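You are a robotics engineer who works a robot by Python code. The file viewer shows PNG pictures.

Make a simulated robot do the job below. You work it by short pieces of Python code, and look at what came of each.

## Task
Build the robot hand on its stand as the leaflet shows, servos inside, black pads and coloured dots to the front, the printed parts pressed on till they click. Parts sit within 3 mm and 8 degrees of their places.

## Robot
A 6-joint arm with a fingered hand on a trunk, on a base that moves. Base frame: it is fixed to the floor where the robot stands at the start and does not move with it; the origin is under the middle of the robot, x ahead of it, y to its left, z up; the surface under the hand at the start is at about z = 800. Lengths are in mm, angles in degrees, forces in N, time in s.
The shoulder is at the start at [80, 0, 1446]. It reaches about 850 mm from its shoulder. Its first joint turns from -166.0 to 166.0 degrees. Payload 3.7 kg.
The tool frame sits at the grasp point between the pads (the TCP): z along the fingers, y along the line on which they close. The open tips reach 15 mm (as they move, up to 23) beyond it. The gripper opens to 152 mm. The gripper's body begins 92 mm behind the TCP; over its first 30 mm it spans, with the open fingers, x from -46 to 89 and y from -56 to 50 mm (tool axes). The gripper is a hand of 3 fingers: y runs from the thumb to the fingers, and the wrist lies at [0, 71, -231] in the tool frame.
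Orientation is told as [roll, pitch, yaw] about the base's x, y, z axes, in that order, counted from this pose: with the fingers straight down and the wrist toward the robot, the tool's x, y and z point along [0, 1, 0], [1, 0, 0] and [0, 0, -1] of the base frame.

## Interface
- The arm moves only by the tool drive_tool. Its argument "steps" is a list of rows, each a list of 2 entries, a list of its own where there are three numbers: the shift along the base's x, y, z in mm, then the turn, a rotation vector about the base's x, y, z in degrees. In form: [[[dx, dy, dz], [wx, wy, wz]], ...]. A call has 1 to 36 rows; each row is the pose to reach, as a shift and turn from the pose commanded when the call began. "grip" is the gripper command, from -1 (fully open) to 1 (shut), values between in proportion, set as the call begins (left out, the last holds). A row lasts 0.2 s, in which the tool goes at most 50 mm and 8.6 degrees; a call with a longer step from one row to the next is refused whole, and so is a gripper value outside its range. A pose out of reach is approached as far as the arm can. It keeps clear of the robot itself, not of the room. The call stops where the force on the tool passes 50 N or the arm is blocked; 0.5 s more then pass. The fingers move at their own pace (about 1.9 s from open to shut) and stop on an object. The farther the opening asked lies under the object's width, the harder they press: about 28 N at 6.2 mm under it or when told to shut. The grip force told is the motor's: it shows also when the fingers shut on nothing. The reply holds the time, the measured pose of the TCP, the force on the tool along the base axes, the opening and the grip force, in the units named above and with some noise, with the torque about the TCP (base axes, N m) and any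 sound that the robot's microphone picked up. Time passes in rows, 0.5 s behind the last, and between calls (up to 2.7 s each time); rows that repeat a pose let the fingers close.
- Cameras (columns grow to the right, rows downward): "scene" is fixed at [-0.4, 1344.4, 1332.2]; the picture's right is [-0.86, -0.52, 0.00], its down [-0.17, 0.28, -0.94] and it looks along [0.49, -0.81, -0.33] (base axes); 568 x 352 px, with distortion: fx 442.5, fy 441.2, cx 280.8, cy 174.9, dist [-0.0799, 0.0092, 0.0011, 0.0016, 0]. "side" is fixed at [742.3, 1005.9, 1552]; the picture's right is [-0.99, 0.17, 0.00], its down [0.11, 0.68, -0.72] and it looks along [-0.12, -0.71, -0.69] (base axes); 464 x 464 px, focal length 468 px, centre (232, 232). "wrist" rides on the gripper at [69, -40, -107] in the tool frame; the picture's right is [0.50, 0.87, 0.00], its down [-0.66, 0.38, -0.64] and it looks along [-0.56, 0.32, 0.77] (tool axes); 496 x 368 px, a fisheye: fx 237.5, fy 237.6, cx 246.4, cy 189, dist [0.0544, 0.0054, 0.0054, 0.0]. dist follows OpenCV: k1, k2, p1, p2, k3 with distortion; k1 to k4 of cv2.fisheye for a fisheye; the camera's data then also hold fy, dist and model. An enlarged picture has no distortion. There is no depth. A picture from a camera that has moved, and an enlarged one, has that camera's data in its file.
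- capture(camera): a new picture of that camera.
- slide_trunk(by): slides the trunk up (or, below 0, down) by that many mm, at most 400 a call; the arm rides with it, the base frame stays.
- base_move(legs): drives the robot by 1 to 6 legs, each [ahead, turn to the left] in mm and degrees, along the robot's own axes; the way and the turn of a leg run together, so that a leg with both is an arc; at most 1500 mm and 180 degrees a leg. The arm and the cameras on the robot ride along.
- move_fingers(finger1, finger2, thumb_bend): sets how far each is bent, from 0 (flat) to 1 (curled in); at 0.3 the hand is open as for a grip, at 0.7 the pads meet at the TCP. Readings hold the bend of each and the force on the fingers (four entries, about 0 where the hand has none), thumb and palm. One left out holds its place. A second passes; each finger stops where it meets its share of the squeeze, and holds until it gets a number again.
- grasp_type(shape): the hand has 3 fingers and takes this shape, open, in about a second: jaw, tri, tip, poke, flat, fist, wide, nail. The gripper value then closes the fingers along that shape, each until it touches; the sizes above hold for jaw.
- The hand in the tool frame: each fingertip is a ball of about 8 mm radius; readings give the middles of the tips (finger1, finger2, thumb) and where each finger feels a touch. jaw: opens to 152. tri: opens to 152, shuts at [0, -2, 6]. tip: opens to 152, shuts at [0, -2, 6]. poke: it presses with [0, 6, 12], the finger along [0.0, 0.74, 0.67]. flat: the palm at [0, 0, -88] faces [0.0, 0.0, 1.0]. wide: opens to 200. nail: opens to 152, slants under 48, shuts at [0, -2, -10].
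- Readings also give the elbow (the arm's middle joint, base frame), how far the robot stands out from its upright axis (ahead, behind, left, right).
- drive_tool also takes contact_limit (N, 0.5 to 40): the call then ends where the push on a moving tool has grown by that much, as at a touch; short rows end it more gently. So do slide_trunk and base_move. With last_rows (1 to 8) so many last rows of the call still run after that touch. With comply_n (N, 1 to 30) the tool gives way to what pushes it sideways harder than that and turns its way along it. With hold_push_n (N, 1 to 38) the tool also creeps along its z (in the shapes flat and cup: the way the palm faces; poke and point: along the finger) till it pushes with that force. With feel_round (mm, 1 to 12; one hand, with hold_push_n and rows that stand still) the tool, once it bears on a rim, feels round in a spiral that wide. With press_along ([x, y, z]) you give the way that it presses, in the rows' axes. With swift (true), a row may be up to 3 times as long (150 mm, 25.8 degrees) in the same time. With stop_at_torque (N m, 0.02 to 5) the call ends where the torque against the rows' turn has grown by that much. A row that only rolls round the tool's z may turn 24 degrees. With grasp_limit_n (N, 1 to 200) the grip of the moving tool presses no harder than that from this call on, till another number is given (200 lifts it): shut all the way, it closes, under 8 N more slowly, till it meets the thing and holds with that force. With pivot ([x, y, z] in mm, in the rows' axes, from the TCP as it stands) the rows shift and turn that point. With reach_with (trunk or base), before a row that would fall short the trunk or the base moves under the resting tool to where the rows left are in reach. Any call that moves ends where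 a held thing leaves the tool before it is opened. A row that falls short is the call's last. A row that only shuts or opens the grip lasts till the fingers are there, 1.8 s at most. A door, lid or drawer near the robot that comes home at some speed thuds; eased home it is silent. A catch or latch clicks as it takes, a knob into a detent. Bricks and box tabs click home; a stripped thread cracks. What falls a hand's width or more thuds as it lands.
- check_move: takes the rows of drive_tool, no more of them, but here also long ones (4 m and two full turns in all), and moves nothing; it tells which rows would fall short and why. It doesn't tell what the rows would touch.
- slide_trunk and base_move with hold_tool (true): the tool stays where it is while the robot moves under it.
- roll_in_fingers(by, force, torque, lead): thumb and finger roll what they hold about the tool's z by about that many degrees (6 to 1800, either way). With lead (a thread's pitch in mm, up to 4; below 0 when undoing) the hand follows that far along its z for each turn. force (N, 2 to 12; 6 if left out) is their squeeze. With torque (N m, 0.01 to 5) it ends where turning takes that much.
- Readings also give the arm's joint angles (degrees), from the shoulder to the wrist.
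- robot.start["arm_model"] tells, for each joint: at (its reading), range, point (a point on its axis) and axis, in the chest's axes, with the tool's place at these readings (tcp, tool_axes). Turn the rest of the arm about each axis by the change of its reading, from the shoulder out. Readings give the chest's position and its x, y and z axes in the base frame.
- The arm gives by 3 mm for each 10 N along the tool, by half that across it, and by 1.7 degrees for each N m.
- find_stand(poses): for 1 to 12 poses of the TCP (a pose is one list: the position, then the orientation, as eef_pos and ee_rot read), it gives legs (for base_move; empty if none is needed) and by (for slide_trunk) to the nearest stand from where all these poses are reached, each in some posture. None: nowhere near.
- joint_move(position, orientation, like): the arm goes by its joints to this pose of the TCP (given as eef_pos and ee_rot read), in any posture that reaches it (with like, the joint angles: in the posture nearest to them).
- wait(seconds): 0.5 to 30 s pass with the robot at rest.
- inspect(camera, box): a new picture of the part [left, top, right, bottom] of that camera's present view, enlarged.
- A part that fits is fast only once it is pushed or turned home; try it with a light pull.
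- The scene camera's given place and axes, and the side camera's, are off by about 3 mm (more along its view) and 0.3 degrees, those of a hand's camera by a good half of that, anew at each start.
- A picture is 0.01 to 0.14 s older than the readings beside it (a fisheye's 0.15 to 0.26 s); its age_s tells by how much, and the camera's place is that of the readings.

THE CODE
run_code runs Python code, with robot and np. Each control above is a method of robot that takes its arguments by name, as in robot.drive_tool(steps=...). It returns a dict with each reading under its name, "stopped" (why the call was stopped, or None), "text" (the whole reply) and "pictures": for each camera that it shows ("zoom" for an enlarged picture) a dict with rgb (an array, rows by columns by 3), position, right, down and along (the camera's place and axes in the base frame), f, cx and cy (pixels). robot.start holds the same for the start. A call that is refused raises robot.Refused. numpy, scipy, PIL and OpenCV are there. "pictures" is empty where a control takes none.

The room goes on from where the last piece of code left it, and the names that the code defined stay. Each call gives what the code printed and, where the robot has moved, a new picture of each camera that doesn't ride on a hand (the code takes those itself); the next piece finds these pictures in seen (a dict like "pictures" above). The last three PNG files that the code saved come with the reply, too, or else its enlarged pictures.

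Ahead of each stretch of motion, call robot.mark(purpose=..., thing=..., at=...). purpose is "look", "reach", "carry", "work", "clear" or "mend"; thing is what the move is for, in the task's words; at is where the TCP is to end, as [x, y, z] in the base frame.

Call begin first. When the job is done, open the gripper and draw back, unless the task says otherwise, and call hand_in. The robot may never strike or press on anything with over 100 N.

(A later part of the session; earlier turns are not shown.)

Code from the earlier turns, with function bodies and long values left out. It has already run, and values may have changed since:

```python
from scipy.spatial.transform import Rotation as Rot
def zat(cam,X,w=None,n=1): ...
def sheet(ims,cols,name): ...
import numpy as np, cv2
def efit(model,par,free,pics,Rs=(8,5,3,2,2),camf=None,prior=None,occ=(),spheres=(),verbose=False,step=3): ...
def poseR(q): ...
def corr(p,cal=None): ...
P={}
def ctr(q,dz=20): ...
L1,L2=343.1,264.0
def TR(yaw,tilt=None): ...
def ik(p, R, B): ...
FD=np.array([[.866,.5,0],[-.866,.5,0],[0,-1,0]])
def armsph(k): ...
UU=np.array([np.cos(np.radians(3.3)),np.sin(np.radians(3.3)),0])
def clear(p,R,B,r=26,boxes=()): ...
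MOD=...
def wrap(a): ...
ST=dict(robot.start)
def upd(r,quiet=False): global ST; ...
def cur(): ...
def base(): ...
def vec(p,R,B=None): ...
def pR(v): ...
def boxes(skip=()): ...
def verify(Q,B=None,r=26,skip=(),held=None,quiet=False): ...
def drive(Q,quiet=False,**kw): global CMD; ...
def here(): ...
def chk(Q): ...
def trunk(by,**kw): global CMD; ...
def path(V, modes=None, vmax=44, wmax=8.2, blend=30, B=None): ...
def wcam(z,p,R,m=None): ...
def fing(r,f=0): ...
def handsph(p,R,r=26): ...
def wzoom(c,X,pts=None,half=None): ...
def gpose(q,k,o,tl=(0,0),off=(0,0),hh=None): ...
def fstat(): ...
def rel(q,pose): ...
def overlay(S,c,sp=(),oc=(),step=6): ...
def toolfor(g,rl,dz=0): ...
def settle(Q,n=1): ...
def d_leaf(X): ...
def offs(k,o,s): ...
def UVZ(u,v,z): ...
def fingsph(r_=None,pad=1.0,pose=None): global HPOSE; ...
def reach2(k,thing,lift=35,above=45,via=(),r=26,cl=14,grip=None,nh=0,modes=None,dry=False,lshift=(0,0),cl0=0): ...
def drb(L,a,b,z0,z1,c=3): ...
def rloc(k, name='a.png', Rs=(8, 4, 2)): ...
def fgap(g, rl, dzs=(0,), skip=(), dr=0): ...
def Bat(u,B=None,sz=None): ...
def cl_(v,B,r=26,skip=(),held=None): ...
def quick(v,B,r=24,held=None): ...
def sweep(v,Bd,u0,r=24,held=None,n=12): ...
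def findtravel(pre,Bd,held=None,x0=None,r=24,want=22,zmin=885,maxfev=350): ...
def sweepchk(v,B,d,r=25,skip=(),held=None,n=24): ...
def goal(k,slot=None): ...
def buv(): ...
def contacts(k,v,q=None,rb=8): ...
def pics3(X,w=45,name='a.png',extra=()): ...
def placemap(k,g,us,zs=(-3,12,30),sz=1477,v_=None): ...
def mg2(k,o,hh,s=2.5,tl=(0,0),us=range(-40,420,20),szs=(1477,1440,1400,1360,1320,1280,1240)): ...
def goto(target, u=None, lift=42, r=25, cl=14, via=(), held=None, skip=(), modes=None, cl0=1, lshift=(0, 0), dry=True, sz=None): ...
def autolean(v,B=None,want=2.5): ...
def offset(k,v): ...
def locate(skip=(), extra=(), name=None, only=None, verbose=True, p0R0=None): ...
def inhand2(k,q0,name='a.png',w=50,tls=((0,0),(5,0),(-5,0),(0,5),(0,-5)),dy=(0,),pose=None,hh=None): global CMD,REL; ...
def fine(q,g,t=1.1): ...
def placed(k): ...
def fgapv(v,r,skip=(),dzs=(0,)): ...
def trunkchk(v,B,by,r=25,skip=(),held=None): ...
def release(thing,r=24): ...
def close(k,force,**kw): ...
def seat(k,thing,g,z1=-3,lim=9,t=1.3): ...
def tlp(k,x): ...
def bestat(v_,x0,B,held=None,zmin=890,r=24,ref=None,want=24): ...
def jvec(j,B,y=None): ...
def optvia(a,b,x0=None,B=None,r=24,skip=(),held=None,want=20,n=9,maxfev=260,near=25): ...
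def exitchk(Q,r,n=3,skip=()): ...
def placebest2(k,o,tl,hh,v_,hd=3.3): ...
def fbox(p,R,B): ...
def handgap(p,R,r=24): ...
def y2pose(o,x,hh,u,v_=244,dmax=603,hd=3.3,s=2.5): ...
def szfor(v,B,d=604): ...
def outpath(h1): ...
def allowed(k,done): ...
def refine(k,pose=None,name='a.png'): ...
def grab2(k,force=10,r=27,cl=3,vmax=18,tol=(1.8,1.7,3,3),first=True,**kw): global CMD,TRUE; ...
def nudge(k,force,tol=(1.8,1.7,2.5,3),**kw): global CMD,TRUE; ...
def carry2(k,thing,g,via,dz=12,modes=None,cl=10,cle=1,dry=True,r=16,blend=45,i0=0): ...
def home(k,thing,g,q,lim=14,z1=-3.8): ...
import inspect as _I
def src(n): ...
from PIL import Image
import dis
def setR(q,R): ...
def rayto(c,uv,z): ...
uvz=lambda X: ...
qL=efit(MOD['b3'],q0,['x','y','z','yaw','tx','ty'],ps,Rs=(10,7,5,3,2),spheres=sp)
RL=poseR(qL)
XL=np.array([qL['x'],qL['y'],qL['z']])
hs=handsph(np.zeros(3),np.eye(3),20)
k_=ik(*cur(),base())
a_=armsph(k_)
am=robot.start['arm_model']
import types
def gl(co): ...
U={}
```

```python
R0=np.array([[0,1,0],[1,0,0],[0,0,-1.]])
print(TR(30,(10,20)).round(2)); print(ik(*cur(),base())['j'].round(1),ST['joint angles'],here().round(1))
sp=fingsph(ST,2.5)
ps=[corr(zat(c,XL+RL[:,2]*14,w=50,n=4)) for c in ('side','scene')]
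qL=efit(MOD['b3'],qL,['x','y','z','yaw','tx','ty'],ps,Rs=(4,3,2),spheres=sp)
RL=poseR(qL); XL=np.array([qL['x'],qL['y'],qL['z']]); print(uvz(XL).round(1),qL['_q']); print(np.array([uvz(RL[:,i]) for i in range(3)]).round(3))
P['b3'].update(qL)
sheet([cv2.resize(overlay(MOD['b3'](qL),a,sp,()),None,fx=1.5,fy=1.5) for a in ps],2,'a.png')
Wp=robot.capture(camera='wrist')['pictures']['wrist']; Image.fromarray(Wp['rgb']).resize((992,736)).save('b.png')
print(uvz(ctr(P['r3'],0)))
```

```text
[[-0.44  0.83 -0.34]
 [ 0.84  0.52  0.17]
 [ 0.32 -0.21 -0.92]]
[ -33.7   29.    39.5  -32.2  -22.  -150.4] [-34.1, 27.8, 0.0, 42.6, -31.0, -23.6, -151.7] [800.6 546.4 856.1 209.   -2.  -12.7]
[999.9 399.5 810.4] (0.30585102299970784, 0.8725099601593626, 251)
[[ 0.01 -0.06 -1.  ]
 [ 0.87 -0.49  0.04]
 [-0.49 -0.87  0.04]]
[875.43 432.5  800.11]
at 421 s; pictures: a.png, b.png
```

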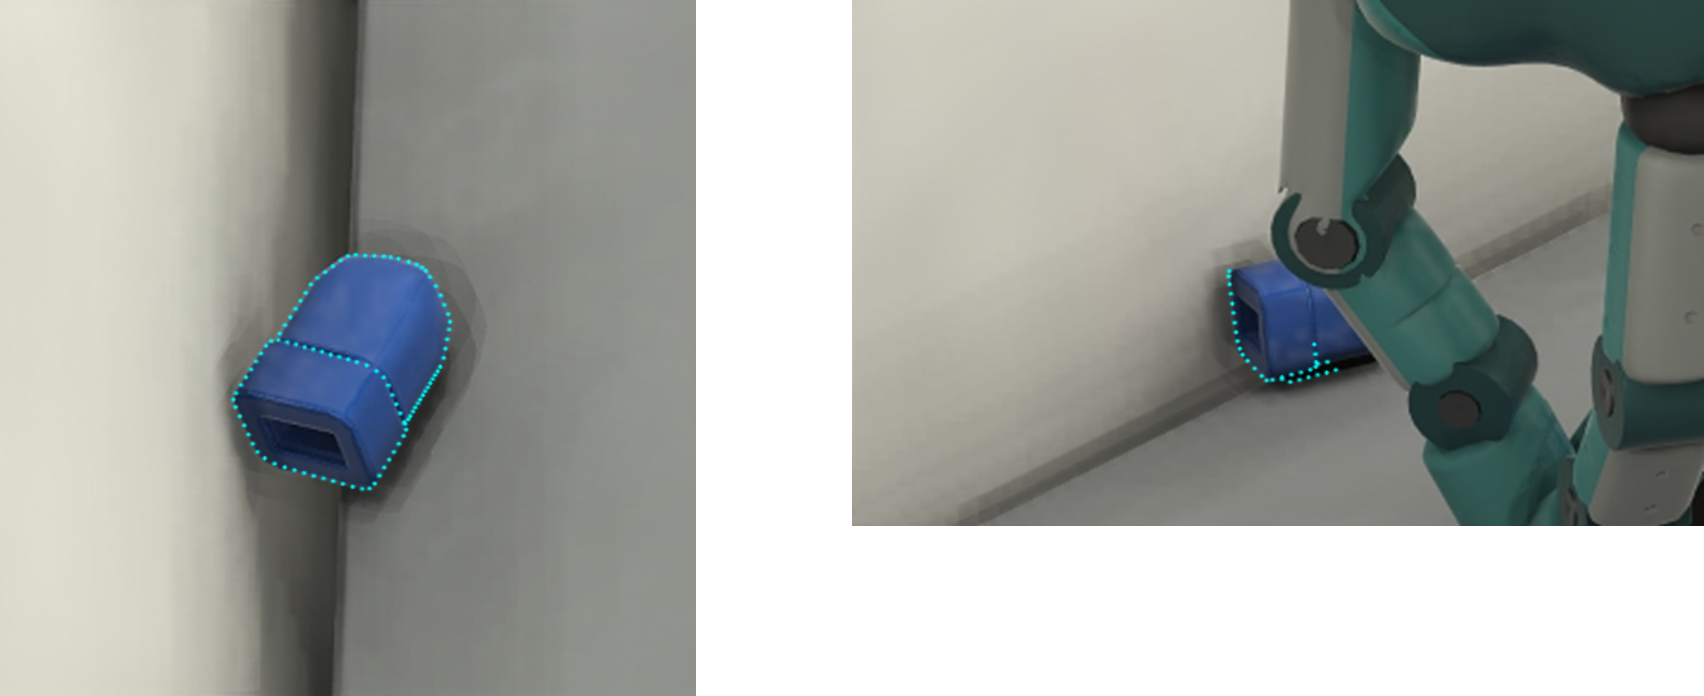

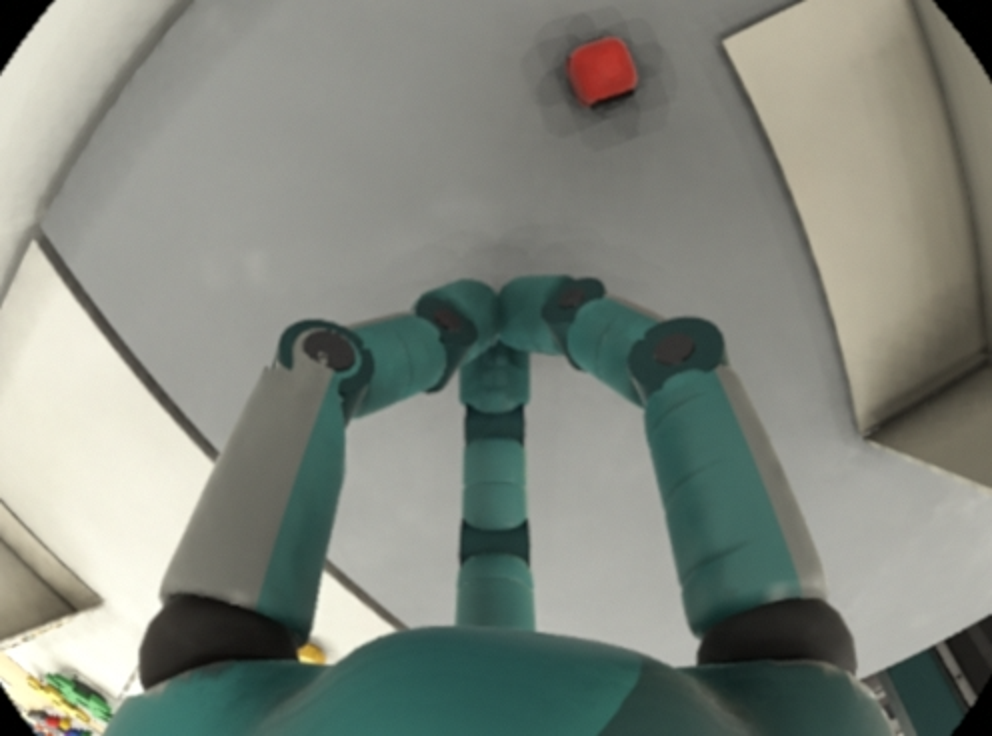

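```python
from scipy.optimize import differential_evolution
_hs=np.array(handsph(np.zeros(3),np.eye(3),20)); BODY=_hs[45:]
def fsph(r,f,vis=True):
    F=fing(r,f).copy(); d=np.array(FD[f]); out=[]
    for i in range(3):
        for s in np.linspace(0,1,5):
            a=F[i]*(1-s)+F[i+1]*s
            rad=12.5 if i<2 else (10.5 if s<.9 else 8.5)
            out.append([*(d*a[0]+[0,0,a[1]]),rad])
    return np.array(out)
def hand_local(rs): return np.vstack([fsph(rs[f],f) for f in range(3)]+[BODY])
def tipc(r,f): return np.array(FD[f])*r+[0,0,6]
def d_tip(X,q,pad=True):
    Lc=(X-[q['x'],q['y'],q['z']])@poseR(q); s=Lc[:,2]
    half=np.interp(s,[19.8,24.9,28],[8.9,7.2,3.2]); c=4.2*half/8.9
    dx=np.abs(Lc[:,0])-(half-c); dy=np.abs(Lc[:,1])-(half-c); d2=np.hypot(np.maximum(dx,0),np.maximum(dy,0))+np.minimum(np.maximum(dx,dy),0)-c
    # sample the axis profile for a true distance
    ss=np.array([0,5,10,15,19.8,22.3,24.9,26.5,28]); hh=np.interp(ss,[19.8,24.9,28],[8.9,7.2,3.2]); cc=4.2*hh/8.9
    dx=np.abs(Lc[:,0])[:,None]-(hh-cc); dy=np.abs(Lc[:,1])[:,None]-(hh-cc); D=np.maximum(0,np.hypot(np.maximum(dx,0),np.maximum(dy,0))-cc)
    d=np.hypot(D,s[:,None]-ss).min(1); ins=(s>=0)&(s<=28); d=np.where(ins,np.minimum(d,d2),d)
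    if pad: d=np.minimum(d,np.linalg.norm(Lc-np.clip(Lc,[8,-6.1,3.6],[10.5,6.1,21]),axis=1))
    return d
def gclear(p,R,B,HL,r3=True):
    k=ik(p,R,B); Hs=np.c_[HL[:,:3]@R.T+p,HL[:,3]]; A=np.array(armsph(k),float); S=np.vstack([Hs,A]); X=S[:,:3]; rad=S[:,3]
    dist=np.zeros(len(S),bool); dist[[i for f in range(3) for i in range(f*15+11,f*15+15)]]=True
    w=1007.3-X@UU-rad; t=X[:,2]-800.1-rad
    o=dict(mg=k['mg'],leaf=(d_leaf(X)-rad).min(),wall=w[~dist].min(),walltip=w[dist].min(),table=t[~dist].min(),tabletip=t[dist].min())
    if r3: o['r3']=(np.linalg.norm(X-np.clip(X,ctr(P['r3'],0)-[11,11,0],ctr(P['r3'],0)+[11,11,28]),axis=1)-rad).min()
    return o,k,Hs
def Rlean(yaw,az,th):
    # hand leaning by th toward azimuth az (table axes), spun by yaw
    a=np.radians(az+3.05); return Rot.from_rotvec(np.radians(th)*np.array([-np.sin(a),np.cos(a),0])).as_matrix()@TR(yaw)
Cp=XL+RL[:,2]*15+RL[:,1]*2.5; Cp[2]=819.4+7.5; print(uvz(Cp))
B0=base(); RES={}
def costp(x,f,verbose=False):
    yaw,az,th,rf,ro,u,sz=x; R=Rlean(yaw,az,th); rs=[ro]*3; rs[f]=rf; HL=hand_local(rs); B=Bat(u,B0,sz)[0]
    p=Cp-R@tipc(rf,f); o,k,Hs=gclear(p,R,B,HL)
    oth=np.ones(len(Hs),bool); oth[f*15+11:f*15+15]=False
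    o['b3']=(d_tip(Hs[oth,:3],qL)-Hs[oth,3]).min()
    if verbose: print(f,np.round(x),{a:round(b) for a,b in o.items()},k['j'].round())
    return -min(o['leaf']-6,o['wall'],o['walltip']*5+5,o['table'],o['tabletip']*2,o['r3'],o['mg']*2.5,o['b3']*3)
import time
for f in range(3):
    for seed in (0,1):
        t=time.time(); s=differential_evolution(costp,[(-180,180),(90,270),(0,75),(8,84),(8,84),(300,398),(1000,1478)],args=(f,),popsize=10,maxiter=45,seed=seed,polish=False); costp(s.x,f,True); RES[f,seed]=s.x; print(round(-s.fun),round(time.time()-t))
Image.new('RGB',(8,8)).save('d.png')
```

```text
[994.79 385.2  826.9 ]
0 [  38.  146.   70.   83.   15.  380. 1358.] {'mg': 15, 'leaf': 25, 'wall': 19, 'walltip': 4, 'table': 21, 'tabletip': 18, 'r3': 20, 'b3': 8} [ -34.   31.   44.  -56. -100.   27.]
19 24
0 [  40.  151.   69.   81.   30.  351. 1343.] {'mg': 20, 'leaf': 21, 'wall': 14, 'walltip': 4, 'table': 19, 'tabletip': 18, 'r3': 27, 'b3': 8} [-31.  32.  46. -56. -95.  22.]
14 20
1 [ 154.  137.   75.   84.   23.  314. 1269.] {'mg': 11, 'leaf': 24, 'wall': 17, 'walltip': 4, 'table': 22, 'tabletip': 18, 'r3': 38, 'b3': 7} [ -33.   33.   36. -121.  -78.  -75.]
17 12
1 [ 152.  138.   73.   84.   26.  329. 1292.] {'mg': 7, 'leaf': 24, 'wall': 17, 'walltip': 4, 'table': 23, 'tabletip': 18, 'r3': 38, 'b3': 8} [ -34.   33.   32. -120.  -82.  -69.]
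17 9
2 [ 103.  203.   53.   82.   10.  330. 1389.] {'mg': 25, 'leaf': 26, 'wall': 17, 'walltip': 4, 'table': 19, 'tabletip': 18, 'r3': 20, 'b3': 11} [-30.  27.  47. -58. -55. -24.]
17 14
2 [ -85.  135.   75.   83.    9.  313. 1381.] {'mg': 25, 'leaf': 22, 'wall': 17, 'walltip': 4, 'table': 22, 'tabletip': 18, 'r3': 41, 'b3': 7} [-28.  29.  47. -43. -42. 123.]
16 15
at 421 s; pictures: d.png
```

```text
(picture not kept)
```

```python
def frame_pair(A,Bp,fup,th,updir=np.array([0,0,1.]),toward=None):
    # tool pose with the two other fingertips at A and Bp; the hand leans th from upright toward 'toward'; finger fup is on the upper side
    ax=(Bp-A); L_=np.linalg.norm(ax); ax/=L_; h=np.cross(updir,ax); h/=np.linalg.norm(h)
    if h@toward<0: h=-h
    u_=np.cross(ax,h); u_*=np.sign(u_@updir); t=np.radians(th)
    z=-(np.cos(t)*u_+np.sin(t)*h); n=np.sin(t)*u_-np.cos(t)*h
    nl=np.array(FD[fup]); zl=np.array([0,0,1.]); R=np.c_[n,np.cross(z,n),z]@np.c_[nl,np.cross(zl,nl),zl].T
    r=L_/2/np.cos(np.radians(30)); p=(A+Bp)/2+n*r/2-z*6
    return p,R,r
def pinch_ends(q,ts=-6.5,tt=-2,h=1.0):
    X=np.array([q['x'],q['y'],q['z']]); Rq=poseR(q); a=Rq[:,2].copy(); a[2]=0; a/=np.linalg.norm(a); y=np.cross(a,[0,0,-1.])
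    A=X-a*8+y*ts; Bp=X+a*36+y*tt; A[2]=Bp[2]=810.6+h; return A,Bp,-y
A_,B_,tw=pinch_ends(qL); print(uvz(A_).round(1),uvz(B_).round(1))
for fup in (2,0,1):
    for th in (45,50,55,60,64):
        p,R,r_=frame_pair(A_,B_,fup,th,toward=tw); rs=[r_+1]*3; rs[fup]=8; HL=hand_local(rs); best=None
        for u in range(260,400,10):
            for sz in range(1000,1480,15):
                o,k,Hs=gclear(p,R,Bat(u,B0,sz)[0],HL); s_=min(o['leaf'],o['mg']*2)
                if best is None or s_>best[0]: best=(s_,u,sz,o,k)
        print(fup,th,best[1:3],{a:round(b,1 if 'tip' in a else None) for a,b in best[3].items()},best[4]['j'].round())
Image.new('RGB',(8,8)).save('d.png')
```

```text
[998.2 409.7 811.6] [980.6 369.1 811.6]
2 45 (260, 1240) {'mg': 13, 'leaf': 20, 'wall': -9, 'walltip': np.float64(-5.2), 'table': 4, 'tabletip': np.float64(1.9), 'r3': 37} [-27.  43.  37. -91. -50. -82.]
2 50 (260, 1225) {'mg': 17, 'leaf': 21, 'wall': -2, 'walltip': np.float64(-3.5), 'table': 2, 'tabletip': np.float64(1.5), 'r3': 27} [-28.  41.  41. -97. -51. -79.]
2 55 (300, 1270) {'mg': 13, 'leaf': 22, 'wall': 2, 'walltip': np.float64(-1.7), 'table': 1, 'tabletip': np.float64(1.1), 'r3': 17} [ -31.   35.   37. -108.  -58.  -66.]
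2 60 (260, 1210) {'mg': 12, 'leaf': 23, 'wall': 5, 'walltip': np.float64(-0.1), 'table': -1, 'tabletip': np.float64(0.7), 'r3': 7} [ -29.   41.   36. -112.  -57.  -67.]
2 64 (270, 1210) {'mg': 11, 'leaf': 21, 'wall': 7, 'walltip': np.float64(0.5), 'table': -2, 'tabletip': np.float64(-0.0), 'r3': 0} [ -30.   39.   36. -117.  -60.  -63.]
0 45 (260, 1285) {'mg': 18, 'leaf': -27, 'wall': -12, 'walltip': np.float64(-9.0), 'table': 4, 'tabletip': np.float64(1.9), 'r3': 37} [-16.  44.  42.  18. -50.  78.]
0 50 (380, 1015) {'mg': 3, 'leaf': -28, 'wall': -9, 'walltip': np.float64(-6.4), 'table': -72, 'tabletip': np.float64(1.5), 'r3': 28} [ -22.   41.  113.    7. -112.   95.]
0 55 (380, 1015) {'mg': 7, 'leaf': -20, 'wall': -6, 'walltip': np.float64(-3.7), 'table': -84, 'tabletip': np.float64(1.1), 'r3': 18} [ -24.   38.  116.    3. -108.   92.]
0 60 (370, 1000) {'mg': 10, 'leaf': -17, 'wall': -2, 'walltip': np.float64(-1.7), 'table': -100, 'tabletip': np.float64(0.7), 'r3': 8} [ -25.   38.  116.   -0. -105.   89.]
0 64 (380, 1045) {'mg': 20, 'leaf': -18, 'wall': 0, 'walltip': np.float64(-0.2), 'table': -91, 'tabletip': np.float64(-0.0), 'r3': 0} [-27.  28. 118.  -4. -95.  88.]
1 45 (320, 1240) {'mg': 9, 'leaf': 17, 'wall': -12, 'walltip': np.float64(-9.0), 'table': 4, 'tabletip': np.float64(1.9), 'r3': -3} [ -28.   53.   34.  -37. -101.    2.]
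1 50 (310, 1225) {'mg': 12, 'leaf': 24, 'wall': -9, 'walltip': np.float64(-6.4), 'table': 2, 'tabletip': np.float64(1.5), 'r3': -14} [ -29.   52.   36.  -41. -100.    4.]
1 55 (310, 1225) {'mg': 15, 'leaf': 29, 'wall': -6, 'walltip': np.float64(-3.7), 'table': 1, 'tabletip': np.float64(1.1), 'r3': -19} [-30.  49.  40. -44. -99.   7.]
1 60 (310, 1225) {'mg': 17, 'leaf': 33, 'wall': -2, 'walltip': np.float64(-1.7), 'table': -9, 'tabletip': np.float64(0.7), 'r3': -19} [-31.  47.  41. -48. -98.  11.]
1 64 (320, 1240) {'mg': 17, 'leaf': 36, 'wall': 0, 'walltip': np.float64(-0.2), 'table': -18, 'tabletip': np.float64(-0.0), 'r3': -19} [-33.  44.  41. -50. -95.  16.]
at 421 s; pictures: d.png
```

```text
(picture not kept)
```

```python
sd=corr(robot.capture(camera='side')['pictures']['side'])
for uv in ((449,409),(232,463),(276,109)): print(uv,uvz(rayto(sd,uv,800.1)).round())
B0=base()
A_,B_,tw=pinch_ends(qL,h=2.0); p1,R1,r1=frame_pair(A_,B_,2,57,toward=tw); HL1=hand_local([r1+1,r1+1,8])
for sz in range(1180,1300,15):
    Bi=(*B0[:3],sz); o,k,_=gclear(p1,R1,Bi,HL1); print(sz,{a:round(b,1) for a,b in o.items()},k['j'].round())
def lying(u,v,al):
    a=np.radians(al+3.05); z=np.array([np.cos(a),np.sin(a),0]); x=np.array([0,0,-1.]); X=UVZ(u,v,810.6)-z*14
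    return setR(dict(P['b3'],x=X[0],y=X[1],z=X[2]),np.c_[x,np.cross(z,x),z])
def pinch_sides(q,fup,th,s=18,h=2):
    X=np.array([q['x'],q['y'],q['z']]); Rq=poseR(q); a=Rq[:,2].copy(); a[2]=0; a/=np.linalg.norm(a); y=np.cross(a,[0,0,-1.])
    A=X+a*s+y*16.5; Bp=X+a*s-y*16.5; A[2]=Bp[2]=810.6+h; return frame_pair(A,Bp,fup,th,toward=a)
def okp(p,R,B,HL):
    o,k,_=gclear(p,R,B,HL); c=clear(p,R,B,20,boxes(('b3','r3')))[1]
    rest=min(b for a,b in c.items() if a not in('leaf','wall','table'))
    return min(o['mg']*2,o['leaf'],o['wall'],o['r3'],rest,o['table']*10+40)
sz=1235; Bi=(*B0[:3],sz)
for (u,v) in ((940,520),(900,520),(900,580),(850,560),(800,560),(750,560),(700,560)):
    row=[]
    for al in range(150,300,15):
        q_=lying(u,v,al); A,Bp,t_=pinch_ends(q_,h=2); p,R,_=frame_pair(A,Bp,2,57,toward=t_); m1=okp(p,R,Bi,HL1); m2=[]
        for fup in (2,0,1):
            p,R,r_=pinch_sides(q_,fup,59); rs=[r_+4]*3; rs[fup]=12; m2.append(okp(p,R,Bi,hand_local(rs)))
        row.append('%d:%3s|%s'%(al,'-' if m1<0 else round(m1),','.join('-' if m<0 else str(round(m)) for m in m2)))
    print((u,v),'  '.join(row))
Image.new('RGB',(8,8)).save('d.png')
```

```text
(449, 409) [365. 693. 800.]
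(232, 463) [739. 697. 800.]
(276, 109) [ 357. -333.  800.]
1180 {'mg': np.float64(44.8), 'leaf': np.float64(14.2), 'wall': np.float64(2.9), 'walltip': np.float64(-1.0), 'table': np.float64(1.0), 'tabletip': np.float64(1.9), 'r3': np.float64(14.3)} [-30.  33.  60. -96. -53. -89.]
1195 {'mg': np.float64(40.9), 'leaf': np.float64(15.7), 'wall': np.float64(2.9), 'walltip': np.float64(-1.0), 'table': np.float64(1.0), 'tabletip': np.float64(1.9), 'r3': np.float64(14.3)} [-30.  33.  56. -99. -53. -84.]
1210 {'mg': np.float64(32.7), 'leaf': np.float64(17.5), 'wall': np.float64(2.9), 'walltip': np.float64(-1.0), 'table': np.float64(1.0), 'tabletip': np.float64(1.9), 'r3': np.float64(14.3)} [ -30.   34.   52. -102.  -54.  -80.]
1225 {'mg': np.float64(24.3), 'leaf': np.float64(19.6), 'wall': np.float64(2.9), 'walltip': np.float64(-1.0), 'table': np.float64(1.0), 'tabletip': np.float64(1.9), 'r3': np.float64(14.3)} [ -30.   35.   46. -105.  -55.  -75.]
1240 {'mg': np.float64(15.6), 'leaf': np.float64(22.0), 'wall': np.float64(2.9), 'walltip': np.float64(-1.0), 'table': np.float64(1.0), 'tabletip': np.float64(1.9), 'r3': np.float64(14.3)} [ -30.   37.   40. -108.  -56.  -69.]
1255 {'mg': np.float64(6.7), 'leaf': np.float64(24.5), 'wall': np.float64(2.9), 'walltip': np.float64(-1.0), 'table': np.float64(1.0), 'tabletip': np.float64(1.9), 'r3': np.float64(14.3)} [ -30.   40.   31. -112.  -59.  -62.]
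1270 {'mg': np.float64(-2.4), 'leaf': np.float64(28.2), 'wall': np.float64(2.9), 'walltip': np.float64(-1.0), 'table': np.float64(1.0), 'tabletip': np.float64(1.9), 'r3': np.float64(14.3)} [ -30.   46.   14. -117.  -63.  -51.]
1285 {'mg': np.float64(-11.8), 'leaf': np.float64(28.5), 'wall': np.float64(2.9), 'walltip': np.float64(-1.0), 'table': np.float64(1.0), 'tabletip': np.float64(1.9), 'r3': np.float64(14.3)} [ -30.   45.   14. -118.  -64.  -49.]
(940, 520) 150:  -|-,25,-  165:  -|14,25,-  180:  -|11,11,-  195:  -|0,-,-  210:  -|-,-,-  225:  -|-,-,-  240:  -|-,-,-  255: 20|-,-,-  270:  5|-,-,-  285:  0|-,-,-
(900, 520) 150:  -|-,25,-  165:  -|25,25,-  180:  -|19,19,-  195:  -|0,-,-  210:  -|-,-,-  225:  -|-,-,-  240: 11|-,-,-  255: 27|-,-,-  270: 11|-,-,-  285:  -|-,-,-
(900, 580) 150:  -|-,25,-  165:  -|-,25,-  180:  -|25,25,-  195:  -|25,25,-  210:  -|4,4,-  225:  -|-,-,-  240:  -|-,-,-  255: 28|-,-,-  270: 50|-,-,-  285: 22|-,-,-
(850, 560) 150:  -|-,25,-  165:  -|25,25,-  180:  -|25,25,-  195:  -|25,25,-  210:  -|-,9,-  225:  -|-,-,-  240:  9|-,-,-  255: 50|-,-,-  270: 50|-,-,-  285: 25|-,-,-
(800, 560) 150:  -|0,25,-  165:  -|25,25,-  180:  -|25,25,-  195:  -|25,25,-  210:  -|7,25,-  225:  -|17,7,-  240: 50|-,-,-  255: 50|-,-,-  270: 50|-,-,-  285: 36|-,-,-
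(750, 560) 150:  -|25,25,-  165:  -|25,25,-  180:  -|25,25,-  195:  -|25,25,-  210:  -|20,25,-  225:  -|6,25,-  240: 46|18,9,-  255: 50|-,-,-  270: 50|-,-,-  285: 50|-,-,-
(700, 560) 150:  -|21,25,-  165:  -|25,25,-  180:  -|25,25,-  195:  -|25,25,-  210:  -|25,25,-  225:  7|-,25,-  240: 35|25,25,-  255: 50|21,2,-  270: 50|-,-,-  285: 50|-,-,-
at 421 s; pictures: d.png
```

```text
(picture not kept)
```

```python
sz=1232; Bi=(*B0[:3],sz)
q_=lying(715,560,240)
for fup in (2,0,1):
    p,R,r_=pinch_sides(q_,fup,59); rs=[r_+4]*3; rs[fup]=12; HL=hand_local(rs); rl=rel(q_,(p,R))
    print('fup',fup,'pick',round(okp(p,R,Bi,HL)),ik(p,R,Bi)['j'].round())
    for (u,v) in ((640,460),(660,500),(700,540)):
        row=[]
        for yw in (170,190,210,230,250):
            X=UVZ(u,v,800.1); gq=dict(x=X[0],y=X[1],z=X[2],yaw=yw,tx=0,ty=0); p2,R2=toolfor(gq,rl)
            k=ik(p2,R2,Bi); p3,R3=gpose(dict(P['b3'],**gq),'b3',-90,(0,0),offs('b3',-90,4.3),16.5)
            row.append('%d: %d %s g3:%d'%(yw,okp(p2,R2,Bi,HL),k['j'][3:].round().astype(int).tolist(),okp(p3,R3,Bat(220,B0,1477)[0],hand_local([27]*3))))
        print('  ',(u,v),' | '.join(row))
Image.new('RGB',(8,8)).save('d.png')
```

```text
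fup 2 pick 25 [-26.  -7. 103.  97. -34.  88.]
   (640, 460) 170: -19 [-7, -118, -141] g3:-25 | 190: 0 [-4, -115, -156] g3:-1 | 210: 0 [-2, -114, -172] g3:17 | 230: -2 [1, -113, 173] g3:12 | 250: 0 [4, -115, 158] g3:28
   (660, 500) 170: 1 [-7, -114, -137] g3:-86 | 190: 9 [-5, -110, -153] g3:-61 | 210: 6 [-2, -108, -169] g3:-31 | 230: -6 [1, -108, 175] g3:1 | 250: 11 [4, -109, 159] g3:33
   (700, 540) 170: 17 [-7, -106, -135] g3:-173 | 190: 26 [-5, -102, -151] g3:-148 | 210: 8 [-2, -99, -168] g3:-116 | 230: -6 [1, -98, 175] g3:-81 | 250: 26 [3, -100, 159] g3:-47
fup 0 pick 24 [ -22.    8.  105.   50. -103.   21.]
   (640, 460) 170: -36 [67, -118, 129] g3:-25 | 190: -25 [64, -128, 116] g3:-1 | 210: -44 [56, -137, 101] g3:17 | 230: -60 [44, -145, 83] g3:12 | 250: -75 [26, -153, 61] g3:28
   (660, 500) 170: -26 [64, -113, 127] g3:-86 | 190: -13 [60, -122, 111] g3:-61 | 210: -26 [50, -128, 92] g3:-31 | 230: -25 [32, -128, 67] g3:1 | 250: -36 [18, -133, 51] g3:33
   (700, 540) 170: -8 [61, -106, 119] g3:-173 | 190: -12 [52, -108, 92] g3:-148 | 210: -73 [44, -119, 82] g3:-116 | 230: -108 [34, -129, 69] g3:-81 | 250: -115 [19, -135, 53] g3:-47
fup 1 pick -45 [-42.  -1. 117. -23. -74. -61.]
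   (640, 460) 170: -88 [4, -159, -27] g3:-25 | 190: -76 [-24, -153, -59] g3:-1 | 210: -61 [-42, -146, -81] g3:17 | 230: -46 [-55, -138, -99] g3:12 | 250: -28 [-63, -129, -115] g3:28
   (660, 500) 170: -66 [7, -148, -23] g3:-86 | 190: -39 [-12, -135, -44] g3:-61 | 210: -30 [-27, -130, -62] g3:-31 | 230: -28 [-44, -129, -83] g3:1 | 250: -20 [-57, -125, -104] g3:33
   (700, 540) 170: -76 [7, -137, -23] g3:-173 | 190: -109 [-12, -137, -44] g3:-148 | 210: -115 [-28, -132, -62] g3:-116 | 230: -92 [-40, -124, -77] g3:-81 | 250: -42 [-49, -113, -88] g3:-47
at 421 s; pictures: d.png
```

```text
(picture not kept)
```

```python
B=base(); sz=1232; by=sz-B[3]; Bi=(*B[:3],sz); tw3=np.r_[tw[:2],0]
RS=[r1+4,r1+2,7]; HLo=hand_local(RS)
pre=p1+tw3*26+[0,0,30]
for t in np.linspace(0,1,6):
    o,k,Hs=gclear(pre+(p1-pre)*t,R1,Bi,HLo); print(round(t,1),{a:round(float(b),1) for a,b in o.items()},'b3',round((d_tip(Hs[:,:3],qL)-Hs[:,3]).min(),1))
worst={}
for t in np.linspace(0,1,26):
    o,k,Hs=gclear(pre+[0,0,-by*(1-t)],R1,(*B[:3],B[3]+by*t),HLo)
    for a,b in o.items(): worst[a]=min(worst.get(a,999),round(float(b)))
print('trunk way',worst)
Tv=vec(pre+[0,0,-by],R1); h0=here(); print(h0.round(),Tv.round(),ik(*pR(h0),B)['j'].round(),ik(*pR(Tv),B)['j'].round())
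Tv[3]=h0[3]+wrap(Tv[3]-h0[3])
Q=path([h0,Tv],'J'); print(Q.round()); verify(Q,B,r=20,skip=('b3',)); print(chk(Q))
Image.new('RGB',(8,8)).save('d.png')
```

```text
0.0 {'mg': 47.9, 'leaf': 41.3, 'wall': 26.1, 'walltip': 22.2, 'table': 30.2, 'tabletip': 30.8, 'r3': 41.3} b3 27.1
0.2 {'mg': 42.5, 'leaf': 36.8, 'wall': 21.6, 'walltip': 17.7, 'table': 24.2, 'tabletip': 24.8, 'r3': 38.0} b3 20.0
0.4 {'mg': 37.1, 'leaf': 32.6, 'wall': 17.0, 'walltip': 13.1, 'table': 18.2, 'tabletip': 18.8, 'r3': 32.0} b3 12.8
0.6 {'mg': 31.5, 'leaf': 28.7, 'wall': 12.5, 'walltip': 8.6, 'table': 12.2, 'tabletip': 12.8, 'r3': 26.0} b3 6.2
0.8 {'mg': 25.9, 'leaf': 24.8, 'wall': 8.0, 'walltip': 4.0, 'table': 6.2, 'tabletip': 6.8, 'r3': 20.0} b3 1.7
1.0 {'mg': 20.3, 'leaf': 20.7, 'wall': 3.4, 'walltip': -0.5, 'table': 0.2, 'tabletip': 0.8, 'r3': 14.3} b3 0.8
trunk way {'mg': 48, 'leaf': 27, 'wall': 26, 'walltip': 22, 'table': 30, 'tabletip': 31, 'r3': 41}
[801. 546. 856. 209.  -2. -13.] [ 944.  456. 1103.  160.  -20.  -54.] [ -34.   29.   40.  -32.  -22. -150.] [-33.  31.  60. -98. -56. -86.]
[[ 813.  538.  868.  206.   -4.  -14.]
 [ 835.  524.  891.  200.   -7.  -18.]
 [ 855.  512.  915.  194.   -9.  -22.]
 [ 874.  501.  941.  188.  -11.  -26.]
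 [ 891.  491.  967.  182.  -13.  -30.]
 [ 906.  482.  995.  177.  -14.  -35.]
 [ 920.  474. 1024.  172.  -16.  -40.]
 [ 931.  467. 1054.  167.  -17.  -45.]
 [ 939.  461. 1081.  163.  -18.  -50.]
 [ 942.  458. 1096.  161.  -19.  -52.]
 [ 944.  456. 1103.  160.  -20.  -54.]]
11 rows; joint margin (17.2, 0, [-34.0, 29.0, 41.0, -38.0, -25.0, -144.0]) max dj 10 near: {'wall': (15, 10)}
every row is in reach
at 421 s; pictures: scene, side, d.png
```

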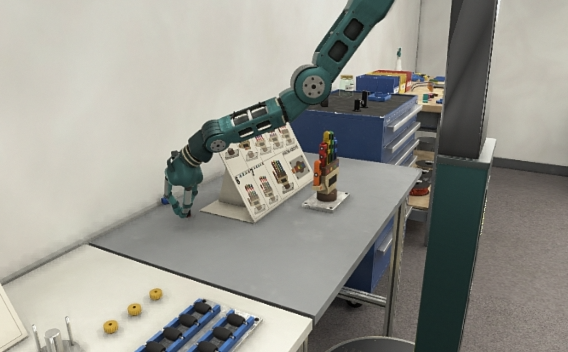

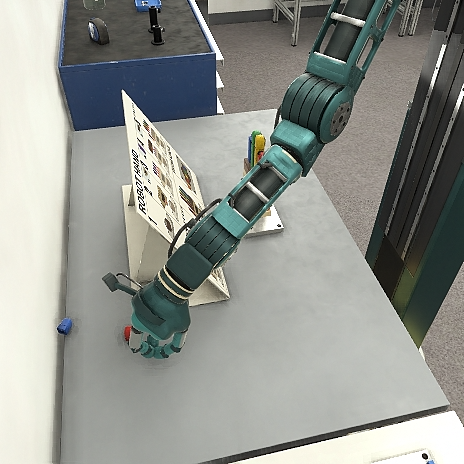

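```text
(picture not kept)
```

```python
c_=trunkchk(Tv,B,by,10,('b3',))
if c_>15:
    robot.mark(purpose='mend',thing='blue tip',at=p1.round().tolist())
    r=drive(Q,grasp_limit_n=3.5)
    if not r['stopped']:
        print(here().round(1))
        r=trunk(by+6); print(buv())
        if not r['stopped']:
            bend=lambda r_: round(0.7-(r_-7.5)/191,3)
            r=robot.move_fingers(finger1=bend(RS[0]),finger2=bend(RS[1]),thumb_bend=0.7); upd(r,True); fstat(); print(RS,bend(RS[0]),bend(RS[1]))
Wp=robot.capture(camera='wrist')['pictures']['wrist']; Image.fromarray(Wp['rgb']).resize((992,736)).save('b.png')
z3=robot.inspect(camera='side',box=[40,280,160,400])['pictures']['zoom']; z4=robot.inspect(camera='scene',box=[130,160,230,230])['pictures']['zoom']; sheet([z3['rgb'],z4['rgb']],2,'a.png')
```

```text
trunk way {'leaf': 27, 'wall': 20, 'r3': 43}
t=423.5 pos=[938.9, 456.1, 1106.7] rot=[-0.1, 57.2, 159.8] F=[0.4, -0.6, 0.4] T=[-0.03, 0.05, -0.01] w=0.3 gf=3.6 stop=None {"joints allow a turn about the tool's z of": [300.0, -40.0]}
[ 943.7  456.4 1102.8  159.9  -19.6  -53.5]
t=427.0 pos=[938.6, 457.2, 868.9] rot=[-0.1, 57.2, 159.8] F=[-0.5, 0.1, -0.1] T=[-0.01, 0.02, 0.02] w=0.3 gf=3.7 stop=None {}
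u 276.5 v 245.0 hd 2.8 sz 1239.7
tips [[10.7, 5.8, 6.9], [-11.4, 6.8, 7.4], [0.4, -9.3, 6.7]] r [12.2 13.3  9.3] ff [0.0, 0.0, 0.0, 0.1, 0.0, 0.0] bend [0.67, 0.67, 0.7] {}
[np.float64(29.53592241007431), np.float64(27.53592241007431), 7] 0.585 0.595
at 428 s; pictures: scene, side, b.png, a.png
```

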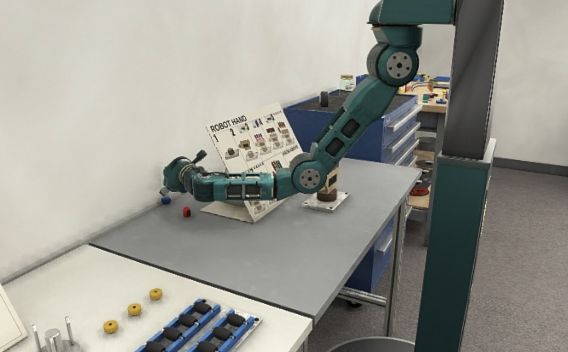

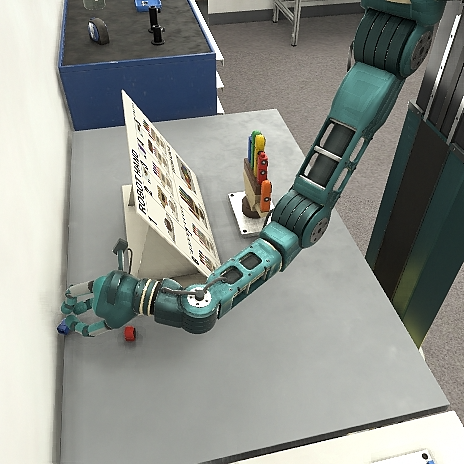

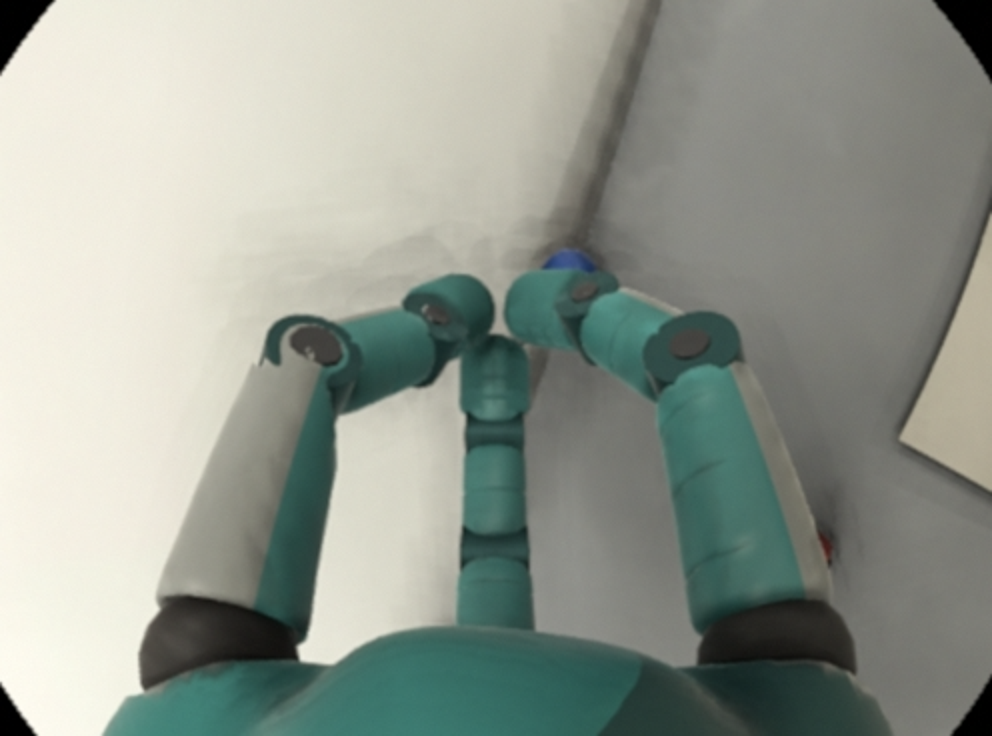

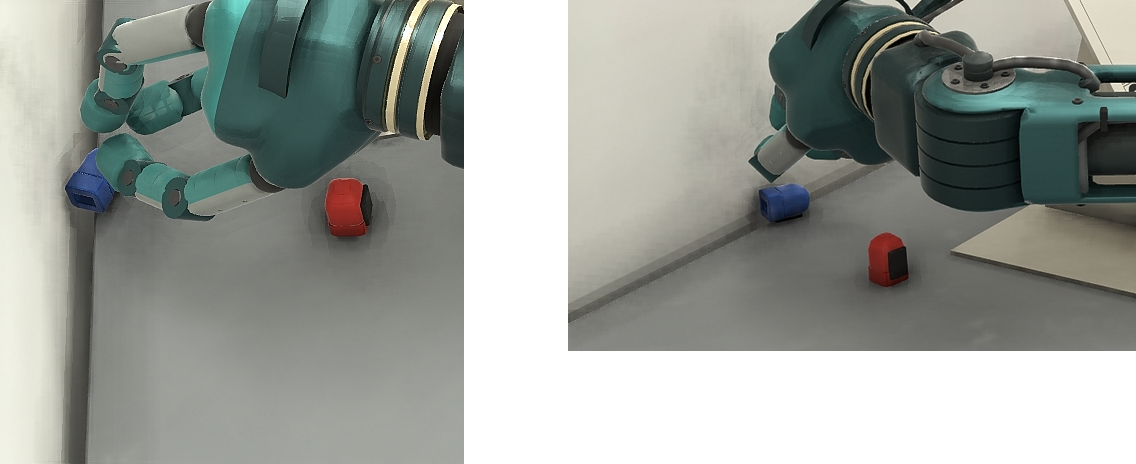

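```python
c_=robot.capture(camera='wrist'); print({a:b for a,b in c_.items() if a not in('pictures','text')}); print(c_['text'][:600])
Image.fromarray(c_['pictures']['wrist']['rgb']).resize((992,736)).save('b.png')
```

```text
{'stopped': None, 'taken': ''}
taken
at 428 s; pictures: b.png
```

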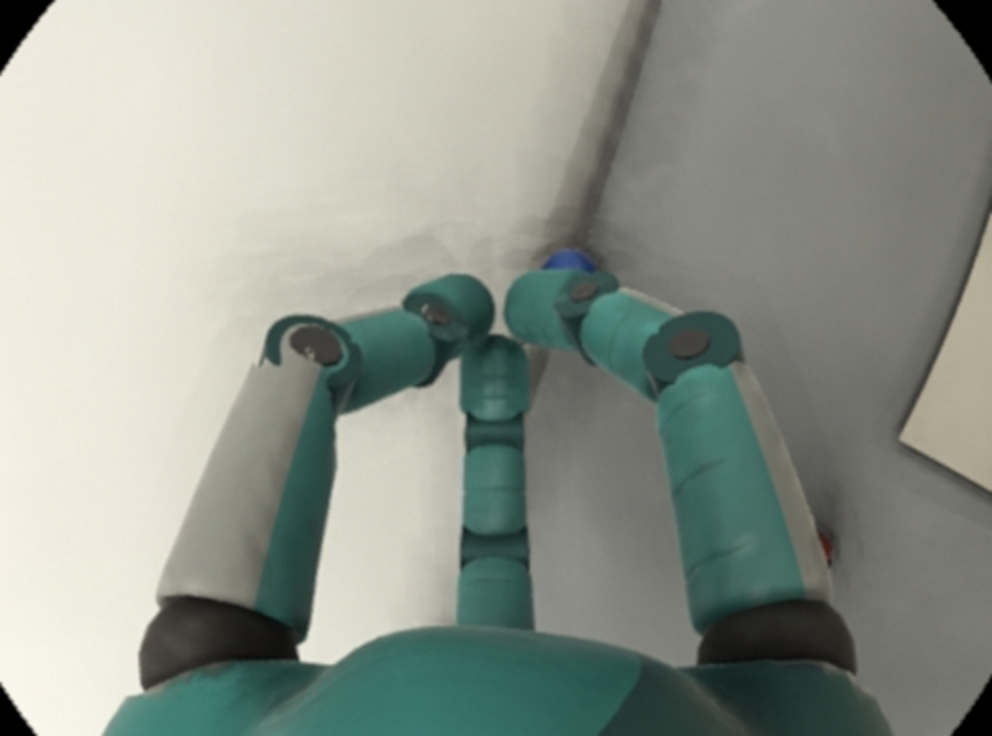

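```python
r=robot.wait(seconds=1.0); upd(r,True); fstat(); print(r['text'][:900])
Image.new('RGB',(8,8)).save('d.png')
```

```text
tips [[14.1, 7.5, 6.8], [-13.0, 7.9, 8.5], [-0.1, -8.5, 6.2]] r [16.  15.2  8.5] ff [0.0, 0.1, 0.0, 0.1, 0.0, 0.1] bend [0.66, 0.66, 0.7] {}
time: 429.3
eef_pos: [938.7, 456.6, 866.6]
ee_rot: [-0.1, 57.2, 159.9]
force: [0.0, 0.4, -0.2]
mean force: [0.09, -0.26, 0.12]
ft_torque: [0.01, 0.02, -0.01]
gripper_width: 6.0
gripper_force: 0.0
shape: fingers
bend: [0.66, 0.66, 0.7]
finger forces: [0.0, 0.1, 0.0, 0.1, 0.0, 0.1]
fingertips: [[14.1, 7.5, 6.8], [-13.0, 7.9, 8.5], [-0.1, -8.5, 6.2]]
joint angles: [-32.9, 30.4, 0.0, 60.7, -98.0, -56.1, -86.4]
elbow: [510.5, 383.3, 962.6]
trunk travel left (down, up): [-598.0, 242.0]
robot x, y, heading: [261.1, 262.1, 2.8]
stands out: [707.0, 268.0, 304.0, 304.0]
chest position: [262.9, 259.0, 1239.6]
chest axes: [[0.9987, 0.0515, 0.0], [-0.0515, 0.9987, -0.0001], [0.0, 0.0001, 1.0]]
at 429 s; pictures: scene, side, d.png
```

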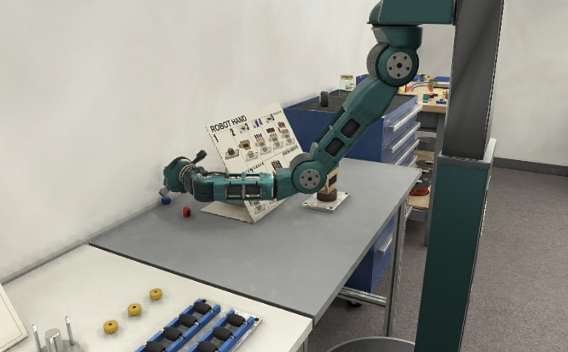

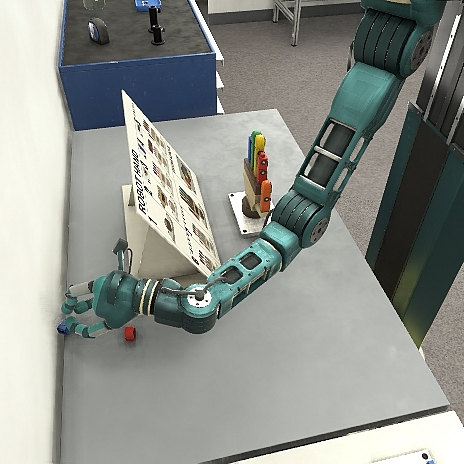

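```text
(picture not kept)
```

```python
CMD=cur(); h0=here(); tgt=vec(p1+tw3*16+[0,0,21],R1); tgt[3]=h0[3]+wrap(tgt[3]-h0[3]); print(h0.round(1),tgt.round(1))
Q=settle(path([h0,tgt],vmax=6),2); print(len(Q),chk(Q))
r=drive(Q,grasp_limit_n=12,contact_limit=4); fstat()
Wp=robot.capture(camera='wrist')['pictures']['wrist']; Image.fromarray(Wp['rgb']).resize((992,736)).save('b.png')
z3=robot.inspect(camera='side',box=[40,280,120,360])['pictures']['zoom']; z4=robot.inspect(camera='scene',box=[140,170,210,220])['pictures']['zoom']; sheet([z3['rgb'],z4['rgb']],2,'a.png')
```

```text
[938.7 456.6 866.6 160.  -19.5 -53.8] [952.7 452.  847.6 159.9 -19.6 -53.5]
8 every row is in reach
t=431.1 pos=[951.9, 452.6, 849.9] rot=[0.8, 56.9, 160.5] F=[-0.5, 0.5, -0.6] T=[-0.01, -0.01, 0.0] w=20.9 gf=0.1 stop=None {'mean force': [0.32, -0.04, 0.34], "joints allow a turn about the tool's z of": [50.0, -40.0]}
tips [[27.2, 14.8, 6.0], [-25.4, 13.8, 6.4], [-0.7, -8.5, 5.7]] r [31.  28.9  8.5] ff [0.1, 0.1, 0.0, 0.0, 0.0, 0.0] bend [0.58, 0.59, 0.7] {}
at 431 s; pictures: scene, side, b.png, a.png
```

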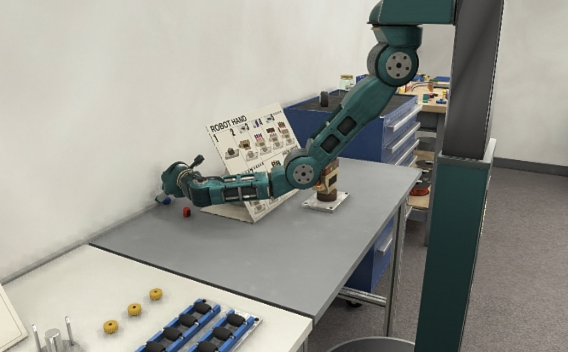

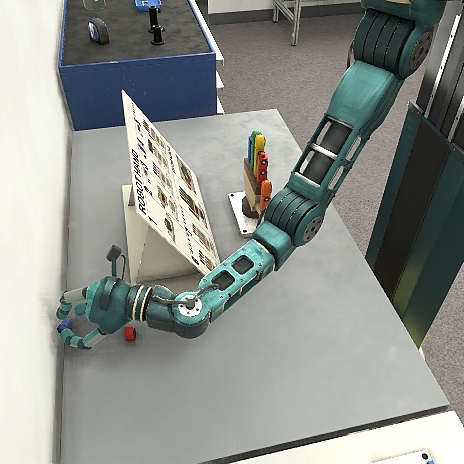

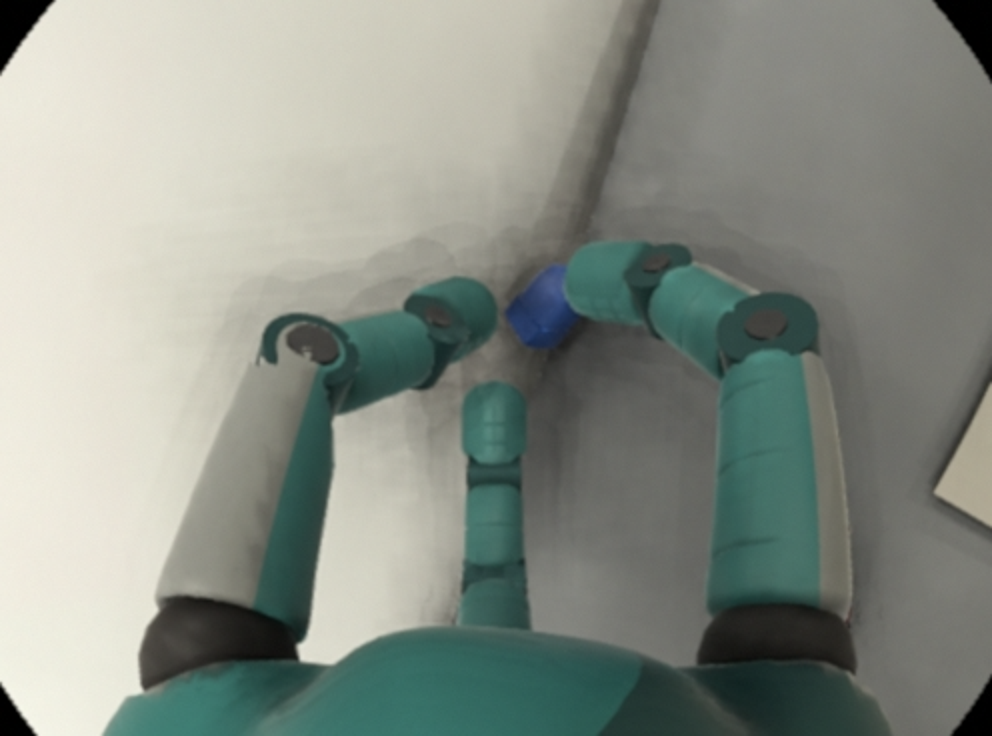

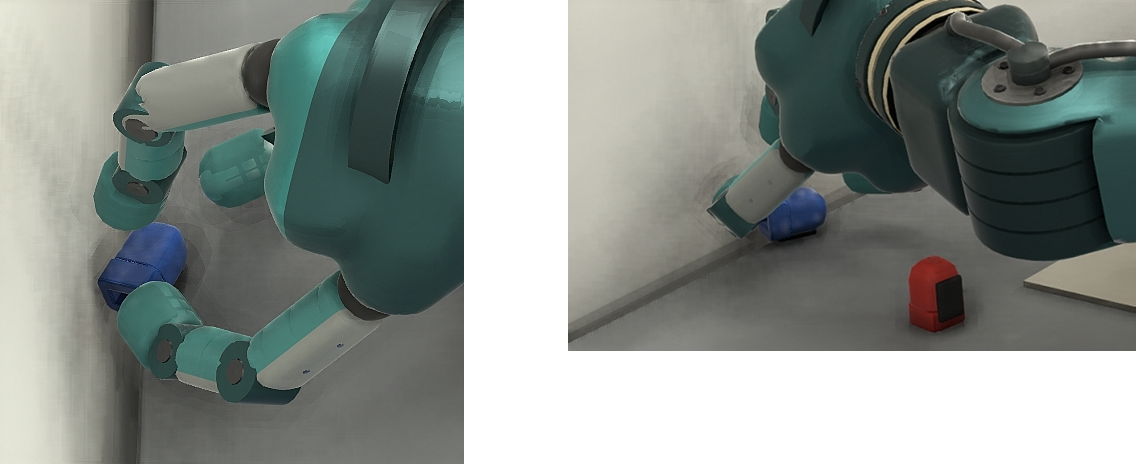

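```python
def handloc(k,q,name='a.png',Rs=(10,6,3,2),pose=None):
    pp,RR=pose or cur()
    W=robot.capture(camera='wrist')['pictures']['wrist']
    for it in range(2):
        sp=fingsph(ST,1.0,(pp,RR))
        if it==0: z=wzoom(wcam(W,pp,RR),None,MOD[k](q))
        zw=wcam(z,pp,RR); zw['rs']=max(1,zw['f']/520)
        s=efit(MOD[k],dict(q),['x','y','z'],[zw],Rs=Rs if it==0 else (3,2),spheres=sp); d=ctr(s,0)-ctr(q,0); pp=pp-d
    print('hand off reading',(pp-cur()[0]).round(1),'q',np.round(s['_q'],2))
    ims=[overlay(MOD[k](s),zw,sp,())]; Tt=np.array(ST['fingertips'])@RR.T+pp; cen=ctr(q,0)+poseR(q)[:,2]*14
    for c in ('side','scene'):
        a=corr(zat(c,cen,w=70,n=2)); im=overlay(MOD[k](q),a,(),(),step=12)
        for t in Tt:
            dv=t-a['position']; dd=dv@a['along']; uv=(a['cx']+a['f']*(dv@a['right'])/dd,a['cy']+a['f']*(dv@a['down'])/dd)
            cv2.circle(im,(int(uv[0]*16),int(uv[1]*16)),int(a['f']*8/dd*16),(255,60,60),1,cv2.LINE_AA,4)
        ims.append(im)
    sheet(ims,3,name)
    Lc=(Tt-ctr(q,0))@poseR(q); print('tips uvz',[uvz(t).round(1).tolist() for t in Tt]); print('tips in part (x,y,z)',Lc.round(1).tolist())
    return pp,RR
pp,RR=handloc('b3',qL)
```

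```text
hand off reading [ 3.1  1.6 -2.6] q [  0.14   0.93 364.  ]
tips uvz [[965.9, 374.6, 831.9], [987.6, 422.5, 832.1], [988.5, 395.4, 851.3]]
tips in part (x,y,z) [[-20.3, -16.8, 39.3], [-23.1, -21.1, -13.1], [-40.7, -6.5, 11.0]]
at 431 s; pictures: a.png
```

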